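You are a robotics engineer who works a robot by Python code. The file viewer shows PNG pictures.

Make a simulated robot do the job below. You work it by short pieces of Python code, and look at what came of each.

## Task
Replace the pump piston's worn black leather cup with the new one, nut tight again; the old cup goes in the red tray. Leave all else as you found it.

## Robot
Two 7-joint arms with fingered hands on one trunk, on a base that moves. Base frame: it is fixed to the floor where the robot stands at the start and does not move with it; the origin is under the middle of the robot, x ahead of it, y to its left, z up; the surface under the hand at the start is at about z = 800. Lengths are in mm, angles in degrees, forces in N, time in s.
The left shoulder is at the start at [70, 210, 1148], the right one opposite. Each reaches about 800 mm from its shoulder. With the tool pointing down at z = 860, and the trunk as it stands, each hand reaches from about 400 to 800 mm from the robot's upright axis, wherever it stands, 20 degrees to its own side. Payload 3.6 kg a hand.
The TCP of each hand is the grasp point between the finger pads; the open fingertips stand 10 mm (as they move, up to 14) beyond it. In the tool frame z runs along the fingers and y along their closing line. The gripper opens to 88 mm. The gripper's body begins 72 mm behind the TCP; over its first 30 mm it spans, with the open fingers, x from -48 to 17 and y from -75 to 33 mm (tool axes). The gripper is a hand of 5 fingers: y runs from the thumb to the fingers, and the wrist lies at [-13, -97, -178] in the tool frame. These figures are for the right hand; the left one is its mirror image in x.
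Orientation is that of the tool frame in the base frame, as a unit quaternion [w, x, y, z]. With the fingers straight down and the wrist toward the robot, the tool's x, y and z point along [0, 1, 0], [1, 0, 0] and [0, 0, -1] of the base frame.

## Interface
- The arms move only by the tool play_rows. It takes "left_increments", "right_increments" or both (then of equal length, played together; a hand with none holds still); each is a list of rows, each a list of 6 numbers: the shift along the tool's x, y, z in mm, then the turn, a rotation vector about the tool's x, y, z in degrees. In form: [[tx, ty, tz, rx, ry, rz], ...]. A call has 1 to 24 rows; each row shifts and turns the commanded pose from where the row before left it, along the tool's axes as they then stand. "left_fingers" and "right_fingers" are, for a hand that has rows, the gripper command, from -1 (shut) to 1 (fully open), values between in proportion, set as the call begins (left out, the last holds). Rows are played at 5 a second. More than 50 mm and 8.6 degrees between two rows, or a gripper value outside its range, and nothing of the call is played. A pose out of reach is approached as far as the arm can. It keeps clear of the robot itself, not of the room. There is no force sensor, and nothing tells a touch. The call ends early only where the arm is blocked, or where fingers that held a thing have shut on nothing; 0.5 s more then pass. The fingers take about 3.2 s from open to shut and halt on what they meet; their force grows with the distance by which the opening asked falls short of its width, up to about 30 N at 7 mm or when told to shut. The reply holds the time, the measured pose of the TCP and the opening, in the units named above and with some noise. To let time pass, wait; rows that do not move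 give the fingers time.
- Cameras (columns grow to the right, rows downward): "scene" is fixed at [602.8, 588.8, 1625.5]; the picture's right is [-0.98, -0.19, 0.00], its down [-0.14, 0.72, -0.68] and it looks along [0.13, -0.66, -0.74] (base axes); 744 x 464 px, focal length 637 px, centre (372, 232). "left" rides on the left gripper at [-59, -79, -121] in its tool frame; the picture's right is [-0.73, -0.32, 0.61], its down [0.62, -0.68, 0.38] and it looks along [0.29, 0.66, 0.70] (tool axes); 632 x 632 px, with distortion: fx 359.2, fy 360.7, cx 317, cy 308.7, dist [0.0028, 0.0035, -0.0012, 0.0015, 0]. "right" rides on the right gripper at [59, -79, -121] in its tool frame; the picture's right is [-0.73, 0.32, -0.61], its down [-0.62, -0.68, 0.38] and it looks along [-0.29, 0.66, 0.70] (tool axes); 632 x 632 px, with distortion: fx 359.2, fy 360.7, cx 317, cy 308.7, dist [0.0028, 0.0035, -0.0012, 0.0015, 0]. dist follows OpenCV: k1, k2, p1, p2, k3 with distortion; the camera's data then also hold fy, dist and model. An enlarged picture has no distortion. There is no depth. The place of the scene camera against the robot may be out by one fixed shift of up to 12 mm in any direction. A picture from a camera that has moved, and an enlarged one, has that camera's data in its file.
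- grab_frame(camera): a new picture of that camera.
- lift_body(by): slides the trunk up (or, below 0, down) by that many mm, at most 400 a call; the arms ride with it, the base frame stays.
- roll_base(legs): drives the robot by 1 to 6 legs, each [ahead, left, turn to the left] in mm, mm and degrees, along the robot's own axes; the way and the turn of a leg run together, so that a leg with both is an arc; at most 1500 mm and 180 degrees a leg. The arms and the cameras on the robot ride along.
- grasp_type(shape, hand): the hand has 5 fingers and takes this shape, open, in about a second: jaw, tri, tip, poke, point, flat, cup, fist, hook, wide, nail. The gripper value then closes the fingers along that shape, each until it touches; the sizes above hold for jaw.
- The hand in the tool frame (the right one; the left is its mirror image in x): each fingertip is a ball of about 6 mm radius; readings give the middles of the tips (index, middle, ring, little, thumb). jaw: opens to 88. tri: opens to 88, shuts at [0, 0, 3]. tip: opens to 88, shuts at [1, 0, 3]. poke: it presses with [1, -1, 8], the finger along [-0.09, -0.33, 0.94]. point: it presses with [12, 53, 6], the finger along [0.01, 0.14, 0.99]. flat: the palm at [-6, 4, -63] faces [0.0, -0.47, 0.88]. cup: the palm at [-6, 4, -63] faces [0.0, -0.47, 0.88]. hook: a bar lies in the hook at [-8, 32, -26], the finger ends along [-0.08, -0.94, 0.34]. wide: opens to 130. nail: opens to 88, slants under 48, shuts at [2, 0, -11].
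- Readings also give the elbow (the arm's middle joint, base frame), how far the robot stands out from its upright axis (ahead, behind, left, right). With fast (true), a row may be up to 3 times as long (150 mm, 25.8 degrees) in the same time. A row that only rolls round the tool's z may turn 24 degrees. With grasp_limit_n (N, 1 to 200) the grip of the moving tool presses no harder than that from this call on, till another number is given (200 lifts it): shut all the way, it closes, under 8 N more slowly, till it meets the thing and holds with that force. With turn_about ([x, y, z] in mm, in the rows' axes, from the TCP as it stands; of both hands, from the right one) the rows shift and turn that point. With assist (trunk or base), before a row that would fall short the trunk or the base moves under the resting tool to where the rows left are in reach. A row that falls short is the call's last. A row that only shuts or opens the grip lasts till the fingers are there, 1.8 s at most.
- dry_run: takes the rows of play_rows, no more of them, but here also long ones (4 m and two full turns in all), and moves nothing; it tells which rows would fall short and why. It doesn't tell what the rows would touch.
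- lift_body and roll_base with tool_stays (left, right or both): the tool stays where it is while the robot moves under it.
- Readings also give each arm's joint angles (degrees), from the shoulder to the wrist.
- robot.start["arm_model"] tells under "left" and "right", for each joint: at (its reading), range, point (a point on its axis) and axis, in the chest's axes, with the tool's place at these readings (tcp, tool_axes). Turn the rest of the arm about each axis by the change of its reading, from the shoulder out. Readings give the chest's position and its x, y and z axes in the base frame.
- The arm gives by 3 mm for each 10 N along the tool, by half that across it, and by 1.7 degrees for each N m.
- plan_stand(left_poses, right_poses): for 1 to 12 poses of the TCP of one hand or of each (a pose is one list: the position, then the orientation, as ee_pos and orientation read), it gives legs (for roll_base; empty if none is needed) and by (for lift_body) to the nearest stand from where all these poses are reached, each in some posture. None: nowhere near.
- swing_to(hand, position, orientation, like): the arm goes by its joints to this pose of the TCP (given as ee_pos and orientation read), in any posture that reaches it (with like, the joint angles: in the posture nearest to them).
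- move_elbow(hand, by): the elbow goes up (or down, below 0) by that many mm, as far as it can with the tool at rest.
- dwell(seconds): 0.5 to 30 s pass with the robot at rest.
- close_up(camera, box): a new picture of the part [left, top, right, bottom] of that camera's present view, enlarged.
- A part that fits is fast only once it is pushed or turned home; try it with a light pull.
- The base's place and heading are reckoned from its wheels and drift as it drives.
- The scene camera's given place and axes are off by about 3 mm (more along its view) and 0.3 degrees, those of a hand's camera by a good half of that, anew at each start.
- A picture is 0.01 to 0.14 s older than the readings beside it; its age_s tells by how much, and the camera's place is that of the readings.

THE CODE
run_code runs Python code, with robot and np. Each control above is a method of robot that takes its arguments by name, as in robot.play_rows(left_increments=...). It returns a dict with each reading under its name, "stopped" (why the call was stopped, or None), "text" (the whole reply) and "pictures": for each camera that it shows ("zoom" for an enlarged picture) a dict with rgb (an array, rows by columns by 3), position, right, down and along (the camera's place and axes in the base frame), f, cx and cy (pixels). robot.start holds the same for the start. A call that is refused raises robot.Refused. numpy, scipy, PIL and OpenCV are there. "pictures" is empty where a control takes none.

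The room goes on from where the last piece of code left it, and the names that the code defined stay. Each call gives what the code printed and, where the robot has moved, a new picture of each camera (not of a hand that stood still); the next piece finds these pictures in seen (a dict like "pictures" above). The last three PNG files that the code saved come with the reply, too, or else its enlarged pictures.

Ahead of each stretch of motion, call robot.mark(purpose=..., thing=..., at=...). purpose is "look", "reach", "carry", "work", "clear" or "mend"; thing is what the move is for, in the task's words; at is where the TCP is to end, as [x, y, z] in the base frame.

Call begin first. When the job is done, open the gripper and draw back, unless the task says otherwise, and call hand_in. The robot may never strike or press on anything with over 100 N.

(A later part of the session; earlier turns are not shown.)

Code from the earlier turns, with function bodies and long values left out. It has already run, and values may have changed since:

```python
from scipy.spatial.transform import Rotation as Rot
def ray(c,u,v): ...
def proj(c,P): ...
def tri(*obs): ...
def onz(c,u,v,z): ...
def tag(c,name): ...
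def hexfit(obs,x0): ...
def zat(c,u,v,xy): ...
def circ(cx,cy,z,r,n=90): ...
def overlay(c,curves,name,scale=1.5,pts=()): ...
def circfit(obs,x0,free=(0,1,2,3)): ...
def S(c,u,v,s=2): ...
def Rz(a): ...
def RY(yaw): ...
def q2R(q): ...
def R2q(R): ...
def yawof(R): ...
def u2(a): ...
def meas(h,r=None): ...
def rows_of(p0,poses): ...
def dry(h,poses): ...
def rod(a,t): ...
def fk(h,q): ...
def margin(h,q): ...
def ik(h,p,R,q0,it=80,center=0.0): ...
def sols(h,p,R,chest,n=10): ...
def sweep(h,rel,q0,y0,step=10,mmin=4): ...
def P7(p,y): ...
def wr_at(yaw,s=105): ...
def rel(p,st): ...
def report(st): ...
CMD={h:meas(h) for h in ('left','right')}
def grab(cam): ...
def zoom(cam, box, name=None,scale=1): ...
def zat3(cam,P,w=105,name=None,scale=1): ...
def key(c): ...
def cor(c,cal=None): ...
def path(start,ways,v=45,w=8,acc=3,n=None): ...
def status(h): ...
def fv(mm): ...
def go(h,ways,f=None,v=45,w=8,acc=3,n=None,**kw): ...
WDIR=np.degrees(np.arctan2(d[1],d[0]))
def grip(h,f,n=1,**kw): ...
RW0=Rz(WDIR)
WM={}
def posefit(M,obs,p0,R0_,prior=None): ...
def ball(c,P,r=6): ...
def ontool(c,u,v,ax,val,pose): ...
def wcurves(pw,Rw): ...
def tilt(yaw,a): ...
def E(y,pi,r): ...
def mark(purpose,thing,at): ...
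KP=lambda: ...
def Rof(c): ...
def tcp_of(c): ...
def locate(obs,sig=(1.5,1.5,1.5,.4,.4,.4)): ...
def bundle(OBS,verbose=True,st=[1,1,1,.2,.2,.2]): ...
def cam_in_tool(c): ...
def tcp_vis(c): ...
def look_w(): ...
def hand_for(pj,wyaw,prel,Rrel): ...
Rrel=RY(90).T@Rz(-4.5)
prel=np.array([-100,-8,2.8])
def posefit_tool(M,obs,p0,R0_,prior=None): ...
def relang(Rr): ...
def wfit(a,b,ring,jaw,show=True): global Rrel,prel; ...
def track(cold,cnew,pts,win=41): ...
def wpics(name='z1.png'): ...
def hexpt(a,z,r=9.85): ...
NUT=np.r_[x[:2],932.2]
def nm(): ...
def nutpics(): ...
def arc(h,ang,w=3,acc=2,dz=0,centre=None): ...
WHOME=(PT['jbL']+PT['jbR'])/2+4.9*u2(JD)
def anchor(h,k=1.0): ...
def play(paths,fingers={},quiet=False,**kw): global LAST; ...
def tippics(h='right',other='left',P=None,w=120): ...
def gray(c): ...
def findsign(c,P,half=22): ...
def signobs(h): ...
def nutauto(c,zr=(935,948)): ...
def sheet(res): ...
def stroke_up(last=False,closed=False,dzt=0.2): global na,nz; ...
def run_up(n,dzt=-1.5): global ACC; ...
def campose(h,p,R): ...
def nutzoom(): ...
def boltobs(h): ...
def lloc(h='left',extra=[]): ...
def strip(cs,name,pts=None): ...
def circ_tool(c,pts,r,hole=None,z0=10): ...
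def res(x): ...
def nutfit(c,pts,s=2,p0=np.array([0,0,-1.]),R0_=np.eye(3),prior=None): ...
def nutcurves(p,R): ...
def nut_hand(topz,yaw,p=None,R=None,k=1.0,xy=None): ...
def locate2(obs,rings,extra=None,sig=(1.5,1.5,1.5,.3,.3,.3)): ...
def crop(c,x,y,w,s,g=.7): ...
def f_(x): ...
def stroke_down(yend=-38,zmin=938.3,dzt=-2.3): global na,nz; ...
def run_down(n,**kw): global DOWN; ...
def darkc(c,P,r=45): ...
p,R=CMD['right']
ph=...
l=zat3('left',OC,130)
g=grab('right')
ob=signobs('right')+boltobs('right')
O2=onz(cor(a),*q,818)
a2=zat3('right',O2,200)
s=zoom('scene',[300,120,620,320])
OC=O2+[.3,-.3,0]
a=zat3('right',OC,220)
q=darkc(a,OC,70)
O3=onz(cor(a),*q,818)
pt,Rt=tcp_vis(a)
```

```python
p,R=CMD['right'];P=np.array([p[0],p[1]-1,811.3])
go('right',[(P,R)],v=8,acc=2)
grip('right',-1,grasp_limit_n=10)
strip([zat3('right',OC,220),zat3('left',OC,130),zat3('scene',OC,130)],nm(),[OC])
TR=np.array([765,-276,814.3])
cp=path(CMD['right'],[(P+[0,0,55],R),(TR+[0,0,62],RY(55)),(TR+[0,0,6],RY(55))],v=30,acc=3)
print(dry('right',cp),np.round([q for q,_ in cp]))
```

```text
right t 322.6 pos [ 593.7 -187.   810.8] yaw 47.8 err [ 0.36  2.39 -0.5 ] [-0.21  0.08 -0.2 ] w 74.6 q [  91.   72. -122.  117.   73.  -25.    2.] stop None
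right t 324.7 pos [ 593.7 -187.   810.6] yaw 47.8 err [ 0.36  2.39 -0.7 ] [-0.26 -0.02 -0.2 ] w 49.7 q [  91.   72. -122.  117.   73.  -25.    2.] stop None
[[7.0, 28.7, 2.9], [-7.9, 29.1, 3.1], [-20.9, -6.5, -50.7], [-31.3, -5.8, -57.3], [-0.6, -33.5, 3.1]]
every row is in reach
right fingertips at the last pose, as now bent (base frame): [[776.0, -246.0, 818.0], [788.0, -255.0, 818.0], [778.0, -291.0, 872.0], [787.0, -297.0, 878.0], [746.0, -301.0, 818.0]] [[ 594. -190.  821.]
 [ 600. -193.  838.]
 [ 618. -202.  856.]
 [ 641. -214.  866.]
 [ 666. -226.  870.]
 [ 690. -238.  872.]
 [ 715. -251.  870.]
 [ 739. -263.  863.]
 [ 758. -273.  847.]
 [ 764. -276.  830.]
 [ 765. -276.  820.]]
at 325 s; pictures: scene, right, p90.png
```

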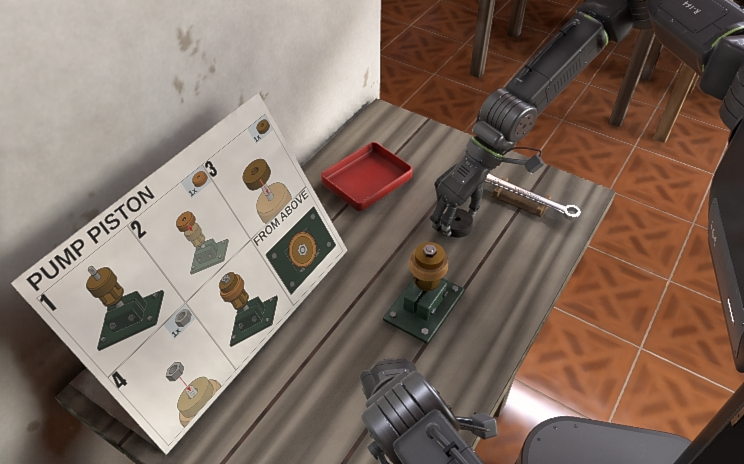

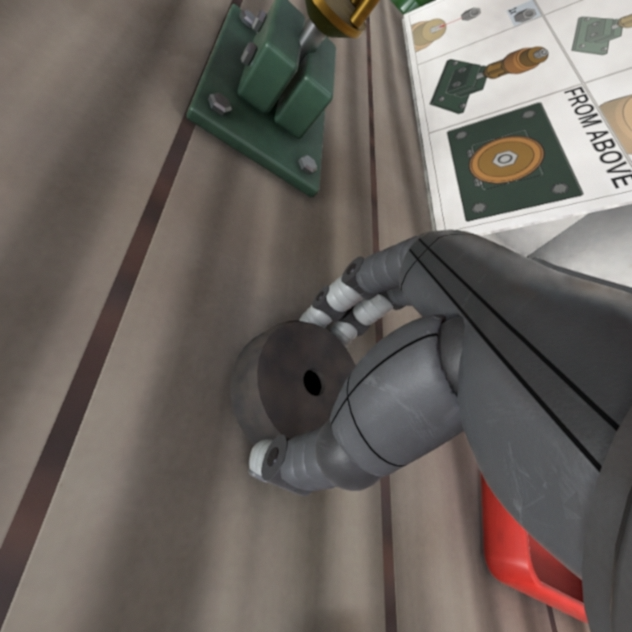

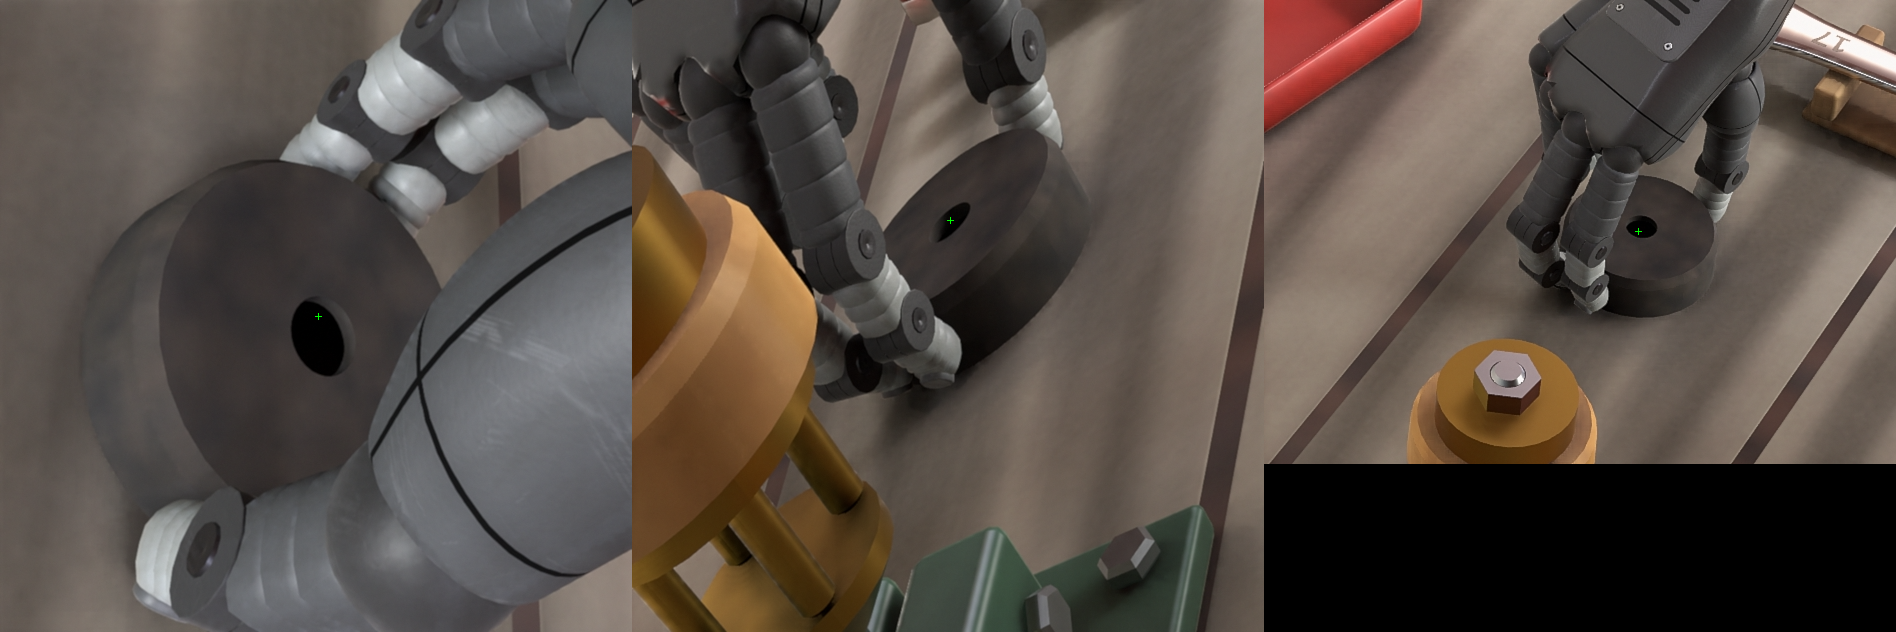

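```python
mark('carry','old black cup',TR)
play({'right':cp})
a=grab('right');s=zat3('scene',TR,130);strip([a,s],nm(),[TR]);print(tcp_vis(a)[0])
```

```text
right t 327.5 pos [ 763.7 -274.9  820.5] yaw 54.62 err [-1.3  1.1  0.2] [-0.04  0.25 -0.38] w 49.7 q [  79.   51. -102.   59.  130.  -48.  -65.] stop None
[ 763.54 -275.29  820.27]
at 327 s; pictures: scene, right, p91.png
```

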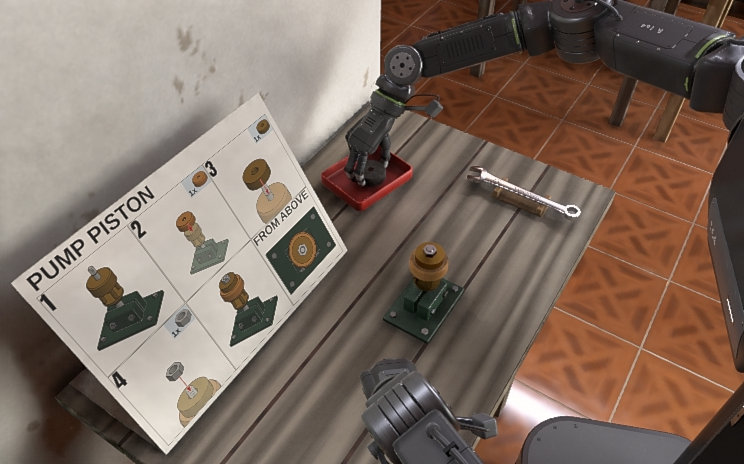

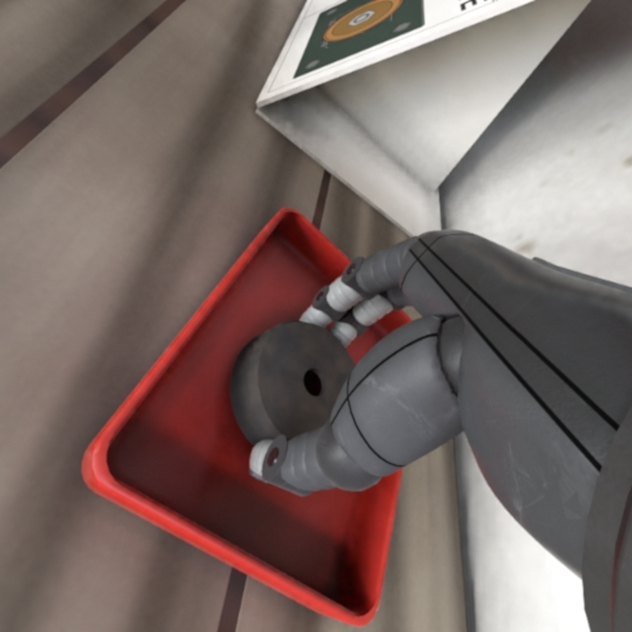

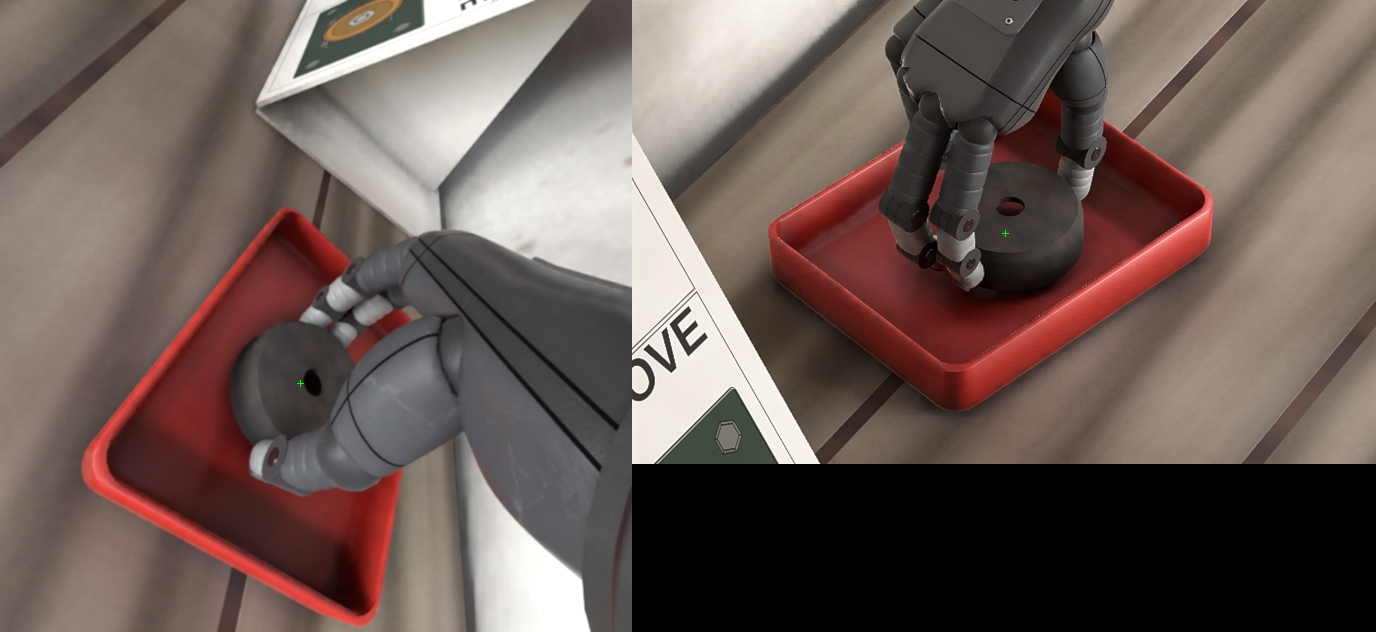

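```python
p,R=CMD['right'];P=np.array([p[0]+1,p[1],814.])
go('right',[(P,R)],v=3.5,acc=1)
mark('clear','old black cup',P+[0,0,55])
grip('right',fv(66))
WH=WHOME+[1.5,1.5,0];GW=WH+RW0@[-98,0,0];GY=WDIR+93
mark('reach','wrench',np.r_[GW[:2],823.5])
go('right',[(P+[0,0,75],R),(np.r_[GW[:2],895]+[50,0,0],RY(GY)),(np.r_[GW[:2],868],RY(GY))],v=38,acc=3)
LAST=robot.grasp_type(shape='jaw',hand='right')
a=grab('right');overlay(cor(a),wcurves(WH,RW0),nm(),2)
s=zat3('scene',TR,130);overlay(cor(s),[circ(765,-277,803.5,28)],nm(),1.5)
```

```text
right t 328.2 pos [ 764.5 -274.8  815.3] yaw 54.36 err [-1.5  1.2  1.3] [ 0.07  0.22 -0.64] w 48.2 q [  78.   50. -101.   58.  130.  -48.  -66.] stop None
right t 329.9 pos [ 765.4 -274.8  814.7] yaw 54.62 err [-0.6  1.2  0.7] [-0.07  0.14 -0.38] w 66.3 q [  78.   50. -101.   58.  130.  -48.  -66.] stop None
[[8.2, 40.0, 4.4], [-8.3, 38.5, 3.3], [-21.5, -5.3, -47.5], [-31.0, -7.4, -53.2], [1.1, -40.6, 2.1]]
right t 332.7 pos [ 480.6 -268.7  871.9] yaw 70.89 err [0.03 3.8  3.9 ] [-0.11  0.02 -0.25] w 65.8 q [  92.  101. -112.  126.  111.  -51.  -61.] stop None
at 334 s; pictures: scene, right, p92.png, p93.png
```

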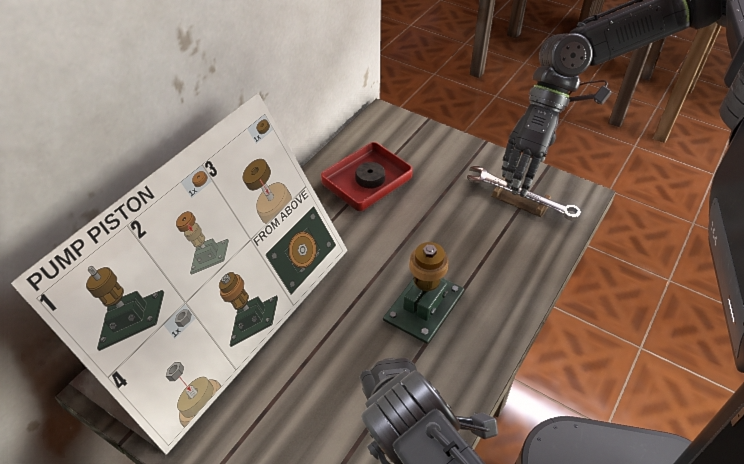

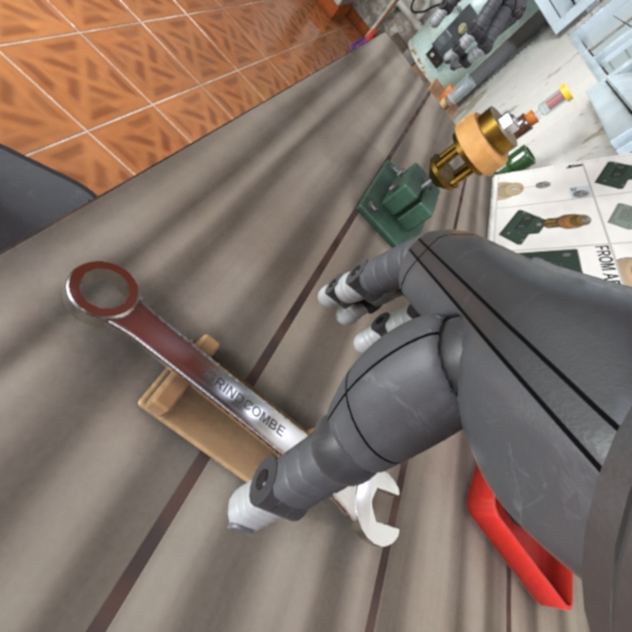

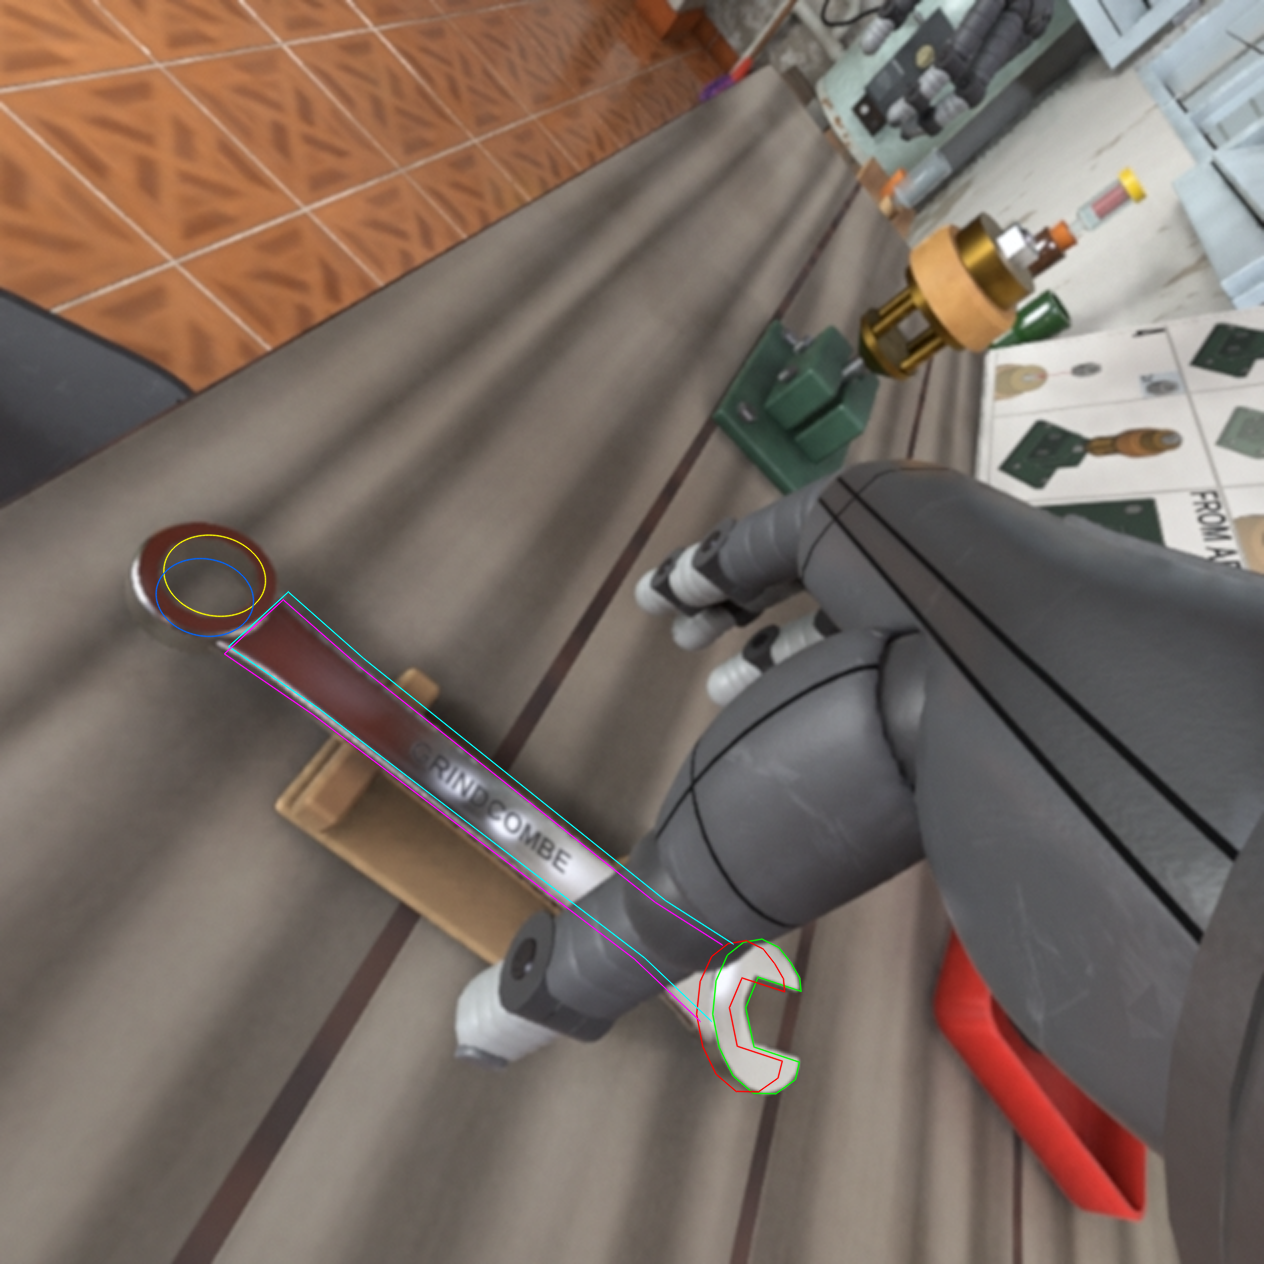

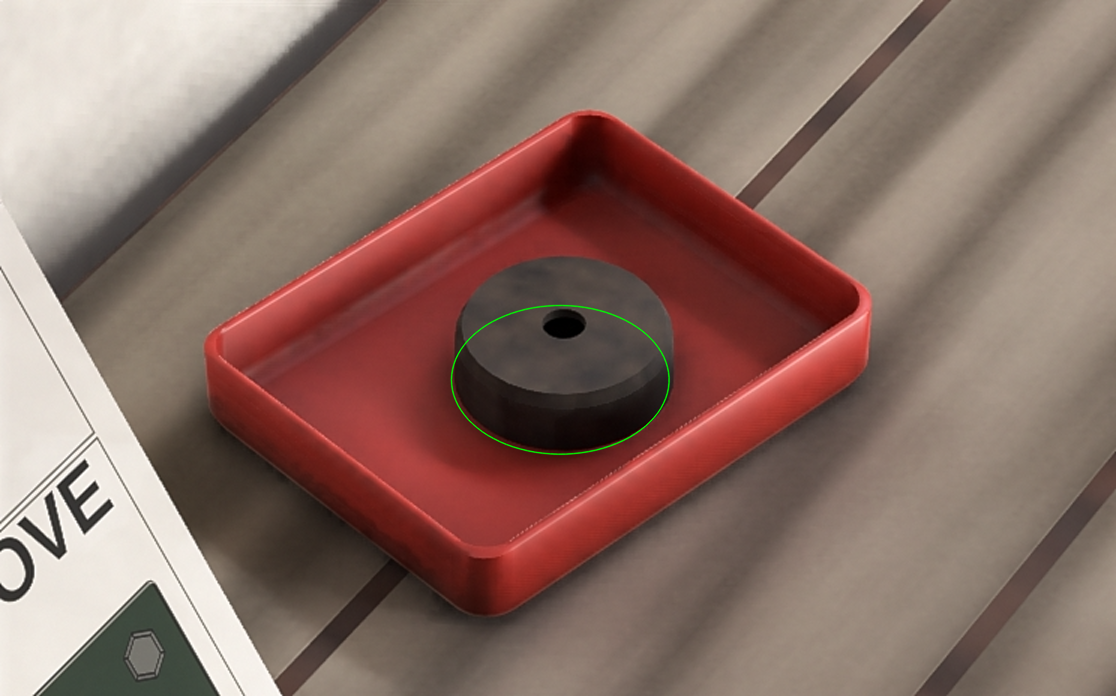

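```python
prel_old,Rrel_old=prel.copy(),Rrel.copy();print(prel_old,relang(Rrel_old))
pt,Rt=tcp_vis(a);prel=Rt.T@(WH-pt);Rrel=Rt.T@RW0;print(pt,CMD['right'][0],LAST['right_width'])
k1,k2,k3=wpics(nm())
print({i:np.round(proj(cam_in_tool(k1),prel+Rrel@WM['r%d'%i])[0]) for i in range(12)})
print({k:np.round(proj(cam_in_tool(k2),prel+Rrel@WM[k])[0]+[632,0]) for k in ('jbR','jtR','jbL','jtL')})
s1=zat3('scene',WH,105);s2=zat3('scene',WH+RW0@WM['ring0'],105)
strip([s1,s2],nm(),[WH+RW0@WM[k] for k in ('jbR','jtR','jbL','jtL','ring0')])
ns=zat3('scene',NUT,105);print(nutauto(ns,(935,937)));overlay(cor(ns),[np.array([hexpt(3+60*k,935.9) for k in range(7)])],nm(),2.5)
```

```text
[-96.31  -9.66  17.91] [-5.13  9.06 -3.54]
[ 478.88 -270.31  870.56] [ 480.57 -272.5   868.  ] 83.1
{0: array([405., 387.]), 1: array([429., 346.]), 2: array([425., 299.]), 3: array([392., 257.]), 4: array([339., 231.]), 5: array([279., 226.]), 6: array([226., 247.]), 7: array([196., 288.]), 8: array([199., 339.]), 9: array([235., 384.]), 10: array([293., 411.]), 11: array([355., 411.])}
{'jbR': array([937., 392.]), 'jtR': array([1052.,  429.]), 'jbL': array([949., 218.]), 'jtL': array([1059.,  255.])}
(935.8, 1.0, 84.0)
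at 334 s; pictures: p94.png, p95.png, p96.png
```

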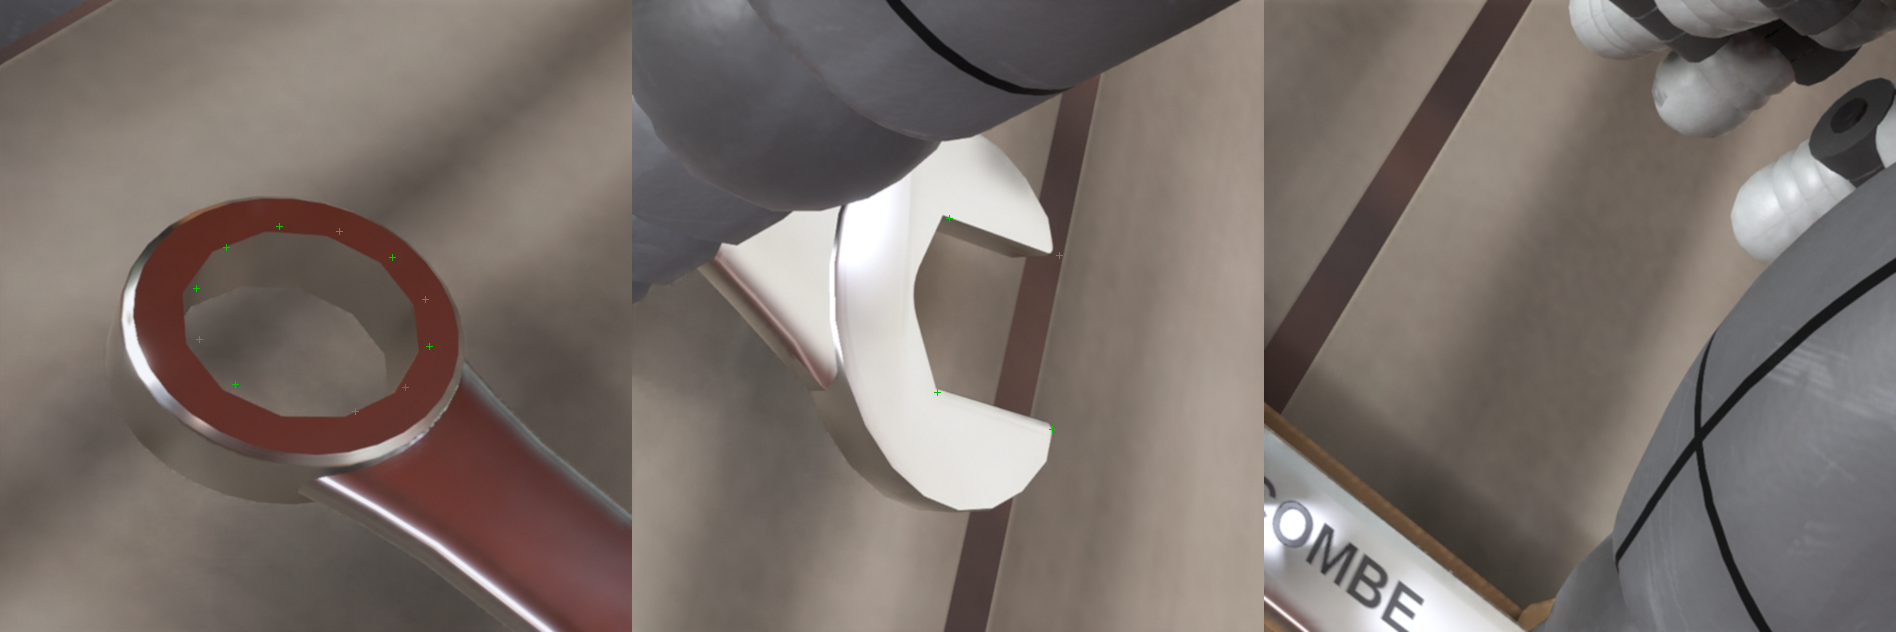

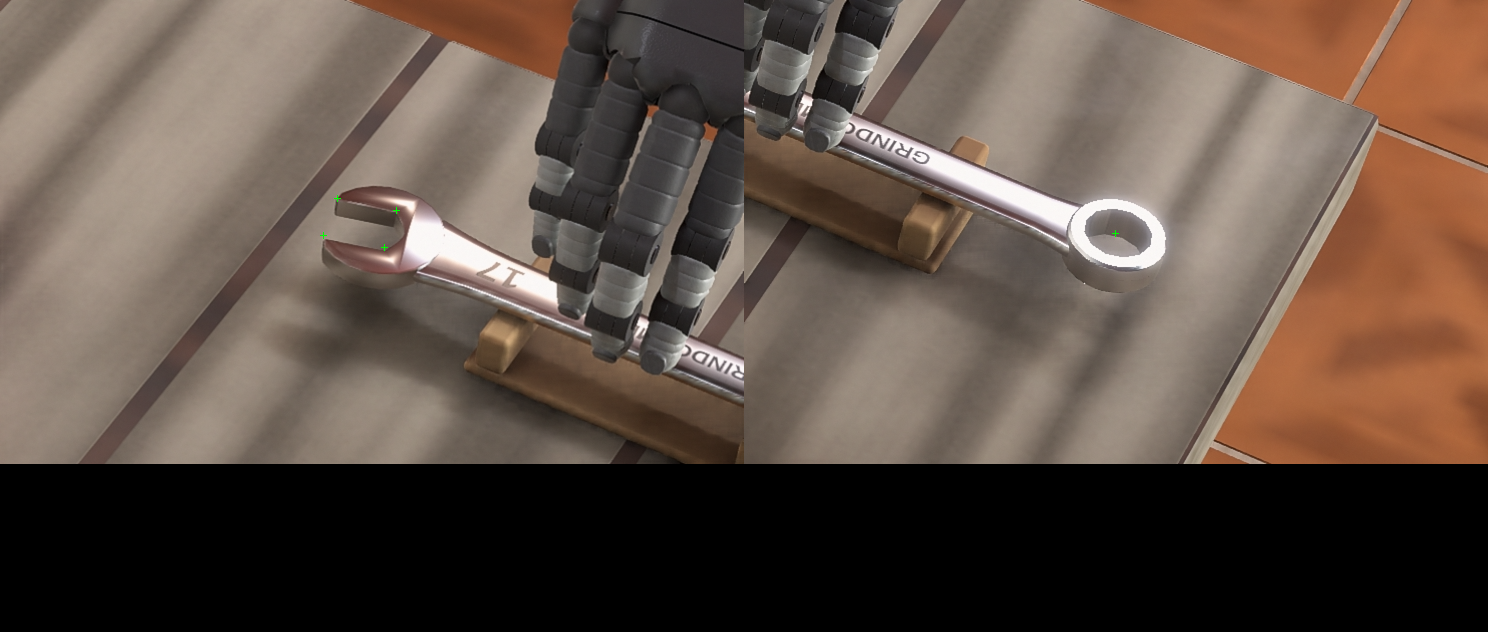

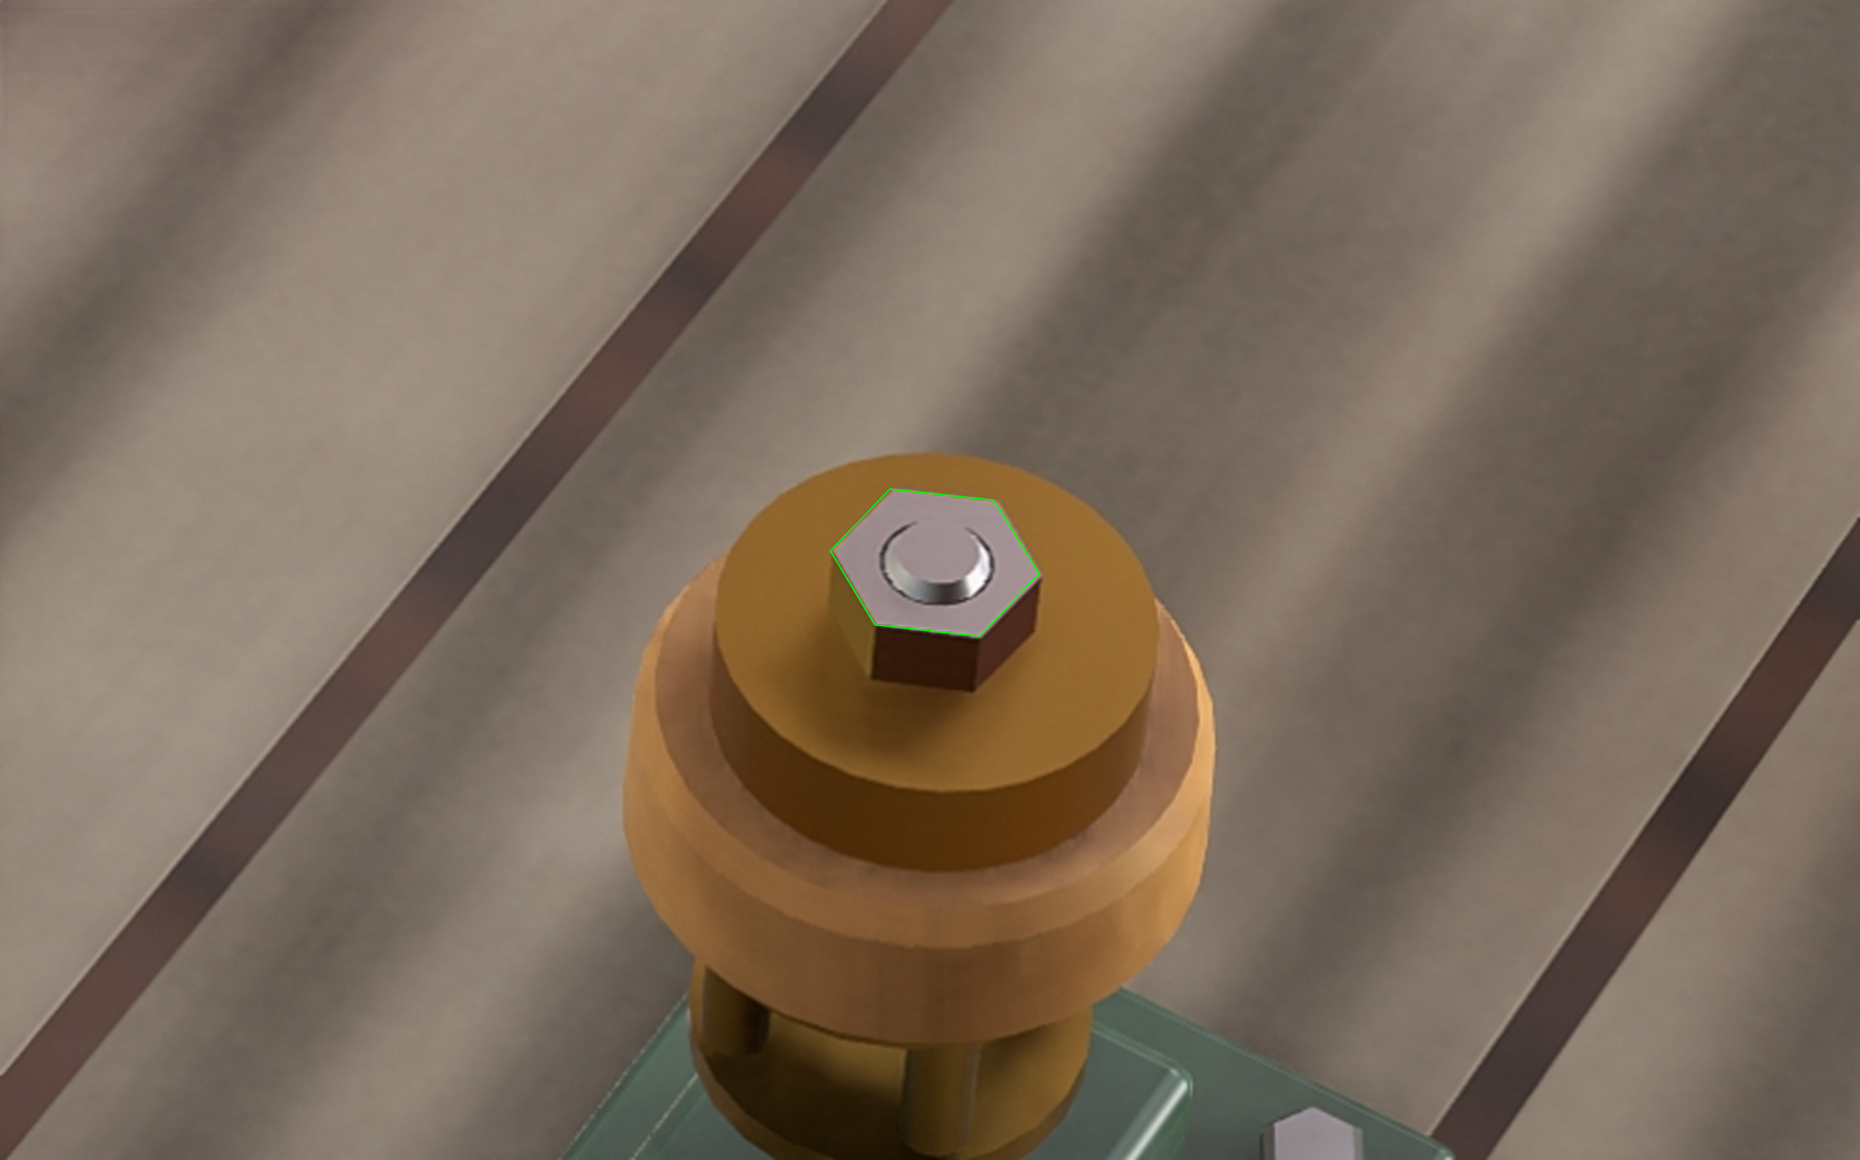

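```python
ring={0:(394,393),1:(419,351),2:(414,304),3:(381,262),4:(327,236),5:(266,232),6:(213,252),7:(183,294),8:(186,344),9:(222,390),10:(281,416),11:(344,417)}
jw=dict(jbR=(935,390),jtR=(1051,426),jbL=(943,215),jtL=(1053,252))
def wlocate(k1,k2,ring,jw):
    ob=[(WH+RW0@WM['r%d'%i],k1,*q) for i,q in ring.items()]+[(WH+RW0@WM[k],k2,q[0]-632,q[1]) for k,q in jw.items()]*2
    locate(ob,sig=(1.5,1.5,1.5,.2,.2,.3));pt,Rt=tcp_vis(k1);print('vis',pt,'cmd',CMD['right'][0],np.degrees(Rot.from_matrix(Rt@CMD['right'][1].T).as_rotvec()),'s98 in tool',Rt.T@(GW-pt));return pt,Rt
wfit(k1,k2,ring,jw)
pt,Rt=wlocate(k1,k2,ring,jw)
CMD['right']=(pt.copy(),CMD['right'][1])
go('right',[(np.r_[GW[:2],824.2],RY(GY))],f=fv(36),v=7,acc=2)
pt,Rt=tcp_vis(grab('right'));prel=Rt.T@(WH-pt);Rrel=Rt.T@RW0
k1,k2,k3=wpics(nm())
def wpred():
    print({i:np.round(proj(cam_in_tool(k1),prel+Rrel@WM['r%d'%i])[0]).tolist() for i in range(12)})
    print({k:np.round(proj(cam_in_tool(k2),prel+Rrel@WM[k])[0]+[632,0]).tolist() for k in ('jbR','jtR','jbL','jtL')})
wpred()
strip([zat3('left',GW,105),zat3('scene',GW,105)],nm(),[GW])
```

```text
in hand [-100.01   -6.48   49.16] [-2.54  0.01 -1.06] s98 [-2.11 -2.13 49.14] res 1.4190782488225295
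station [ 0.57  0.14  0.36  0.22 -0.08 -0.35] res [-0.33 -0.9  -0.73 -0.16 -0.89 -0.34 -0.88 -0.13 -0.01 -0.52  0.13 -0.43  0.08  0.51  0.21  0.04  0.55  1.02  0.98  0.34  0.38  0.46  0.06 -0.44 -1.21 -0.49
 -1.9  -0.66  1.61  1.22  1.85  0.22 -1.21 -0.49 -1.9  -0.66  1.61  1.22  1.85  0.22]
vis [ 479.34 -270.15  870.85] cmd [ 480.57 -272.5   868.  ] [ 0.2   0.07 -0.37] s98 in tool [-2.04 -1.96 49.34]
right t 335.9 pos [ 480.7 -271.8  821.3] yaw 70.89 err [ 0.13  0.7  -2.9 ] [-0.09  0.13 -0.25] w 34.6 q [  87.   97. -118.  121.  112.  -42.  -67.] stop None
{0: [425.0, 411.0], 1: [453.0, 366.0], 2: [445.0, 310.0], 3: [404.0, 256.0], 4: [340.0, 217.0], 5: [265.0, 203.0], 6: [201.0, 219.0], 7: [164.0, 264.0], 8: [169.0, 325.0], 9: [216.0, 385.0], 10: [289.0, 425.0], 11: [366.0, 433.0]}
{'jbR': [947.0, 407.0], 'jtR': [1069.0, 451.0], 'jbL': [939.0, 200.0], 'jtL': [1054.0, 245.0]}
at 336 s; pictures: scene, right, p97.png, p98.png
```

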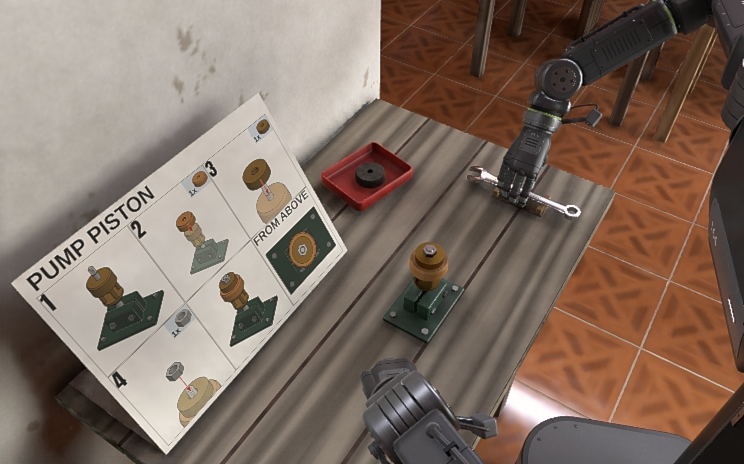

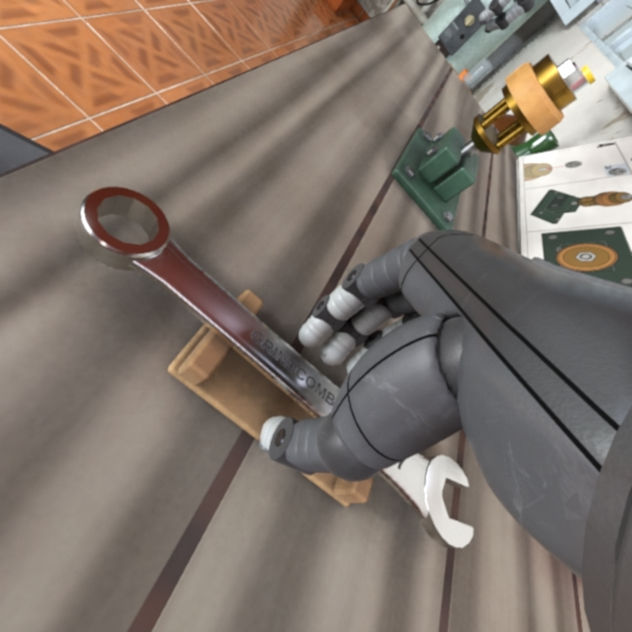

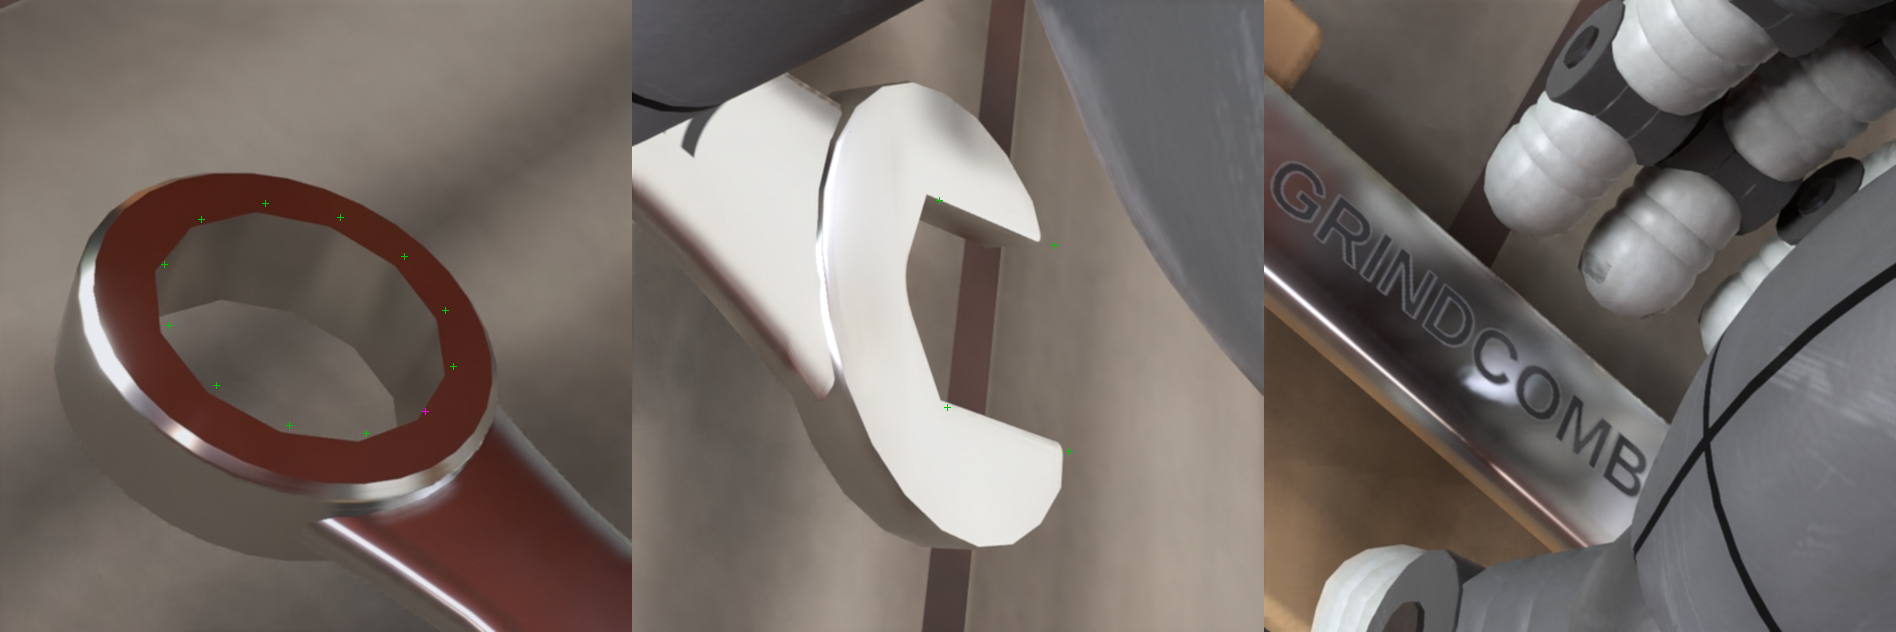

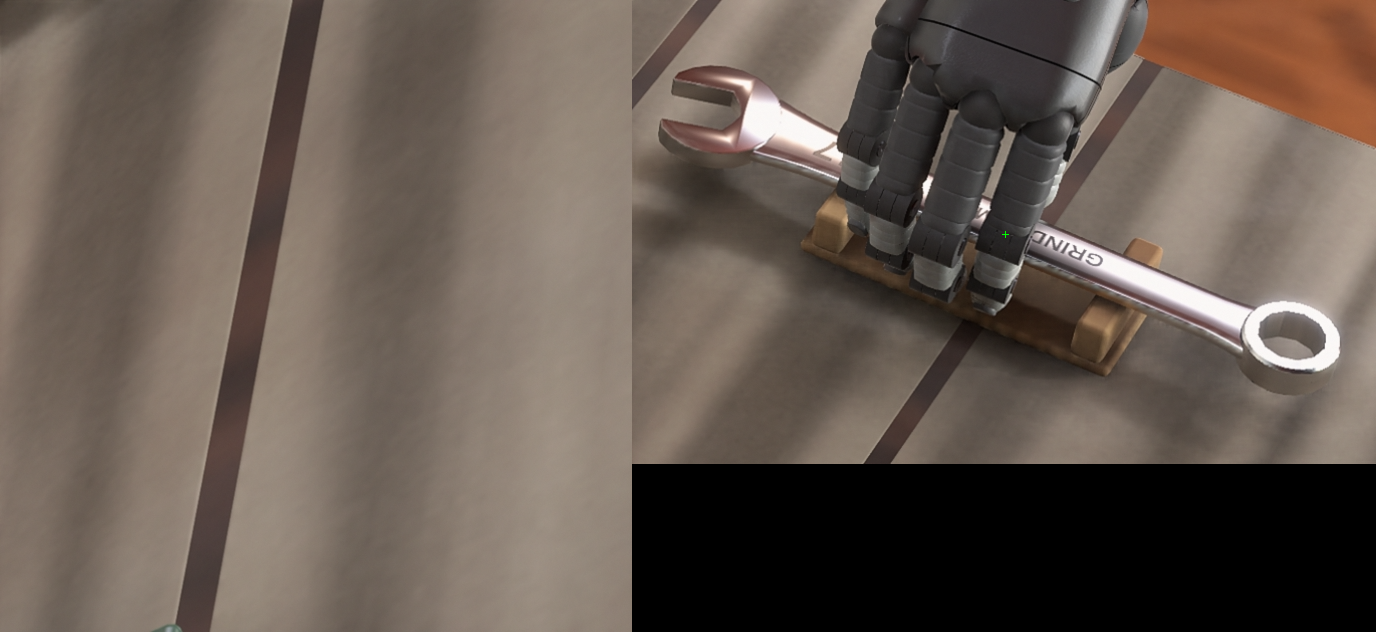

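```python
ring={0:(418,419),1:(445,374),2:(437,318),3:(396,264),4:(331,226),5:(257,212),6:(192,228),7:(155,272),8:(161,333),9:(208,393),10:(281,432),11:(358,441)}
jw=dict(jbR=(940,400),jtR=(1062,443),jbL=(926,194),jtL=(1041,239))
wfit(k1,k2,ring,jw)
pt,Rt=wlocate(k1,k2,ring,jw);print(LAST['right_fingertips'])
```

```text
in hand [-97.33  -4.45   0.73] [-2.46  0.07 -1.31] s98 [ 0.58 -0.24  0.61] res 2.2807922134265937
station [ 0.16 -0.16  1.09  0.46 -0.23 -0.3 ] res [-0.91 -0.41 -0.17 -0.58 -0.36 -0.43 -0.5   0.13 -0.39 -0.56 -0.45 -0.44 -0.01 -0.02  1.04  0.58  0.55  0.84  0.24  0.23  0.33  0.46  0.05 -0.05 -1.87 -0.3
 -2.95  0.17  2.8   0.24  2.59 -0.05 -1.87 -0.3  -2.95  0.17  2.8   0.24  2.59 -0.05]
vis [ 481.2  -272.66  822.26] cmd [ 480.57 -272.5   824.2 ] [ 0.43 -0.12 -0.44] s98 in tool [ 0.66 -0.06  0.76]
[[5.0, 24.5, 3.0], [-9.5, 21.9, 2.7], [-23.2, 24.1, 0.7], [-35.8, 26.4, -10.0], [0.0, -24.8, 3.1]]
at 336 s; pictures: none, as the robot has not moved
```

```python
CMD['right']=(pt.copy(),CMD['right'][1]);p,R=CMD['right'];P=p+[0,0,1.7]
play({'right':[(P,R)]*6},{'right':-1},grasp_limit_n=12);print(LAST['right_fingertips'])
WGRIP=(P.copy(),R.copy());prel=prel+[0,0,1.6]
k1,k2,k3=wpics(nm());wpred()
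strip([zat3('scene',GW,105)],nm(),[GW])
```

```text
right t 337.7 pos [ 481.6 -272.3  822.6] yaw 71.0 err [ 0.4   0.36 -1.36] [-0.09  0.13 -0.13] w 11.9 q [  87.   97. -117.  121.  112.  -42.  -67.] stop None
[[5.4, 13.1, 2.8], [-10.1, 11.2, 3.6], [-22.5, 10.1, 0.3], [-35.9, 8.9, -10.7], [1.3, -13.1, 1.8]]
{0: [425.0, 407.0], 1: [452.0, 362.0], 2: [444.0, 307.0], 3: [403.0, 254.0], 4: [339.0, 215.0], 5: [265.0, 201.0], 6: [201.0, 218.0], 7: [165.0, 262.0], 8: [171.0, 322.0], 9: [218.0, 381.0], 10: [290.0, 420.0], 11: [367.0, 429.0]}
{'jbR': [945.0, 404.0], 'jtR': [1065.0, 447.0], 'jbL': [934.0, 200.0], 'jtL': [1048.0, 245.0]}
at 338 s; pictures: scene, right, p99.png, p100.png
```

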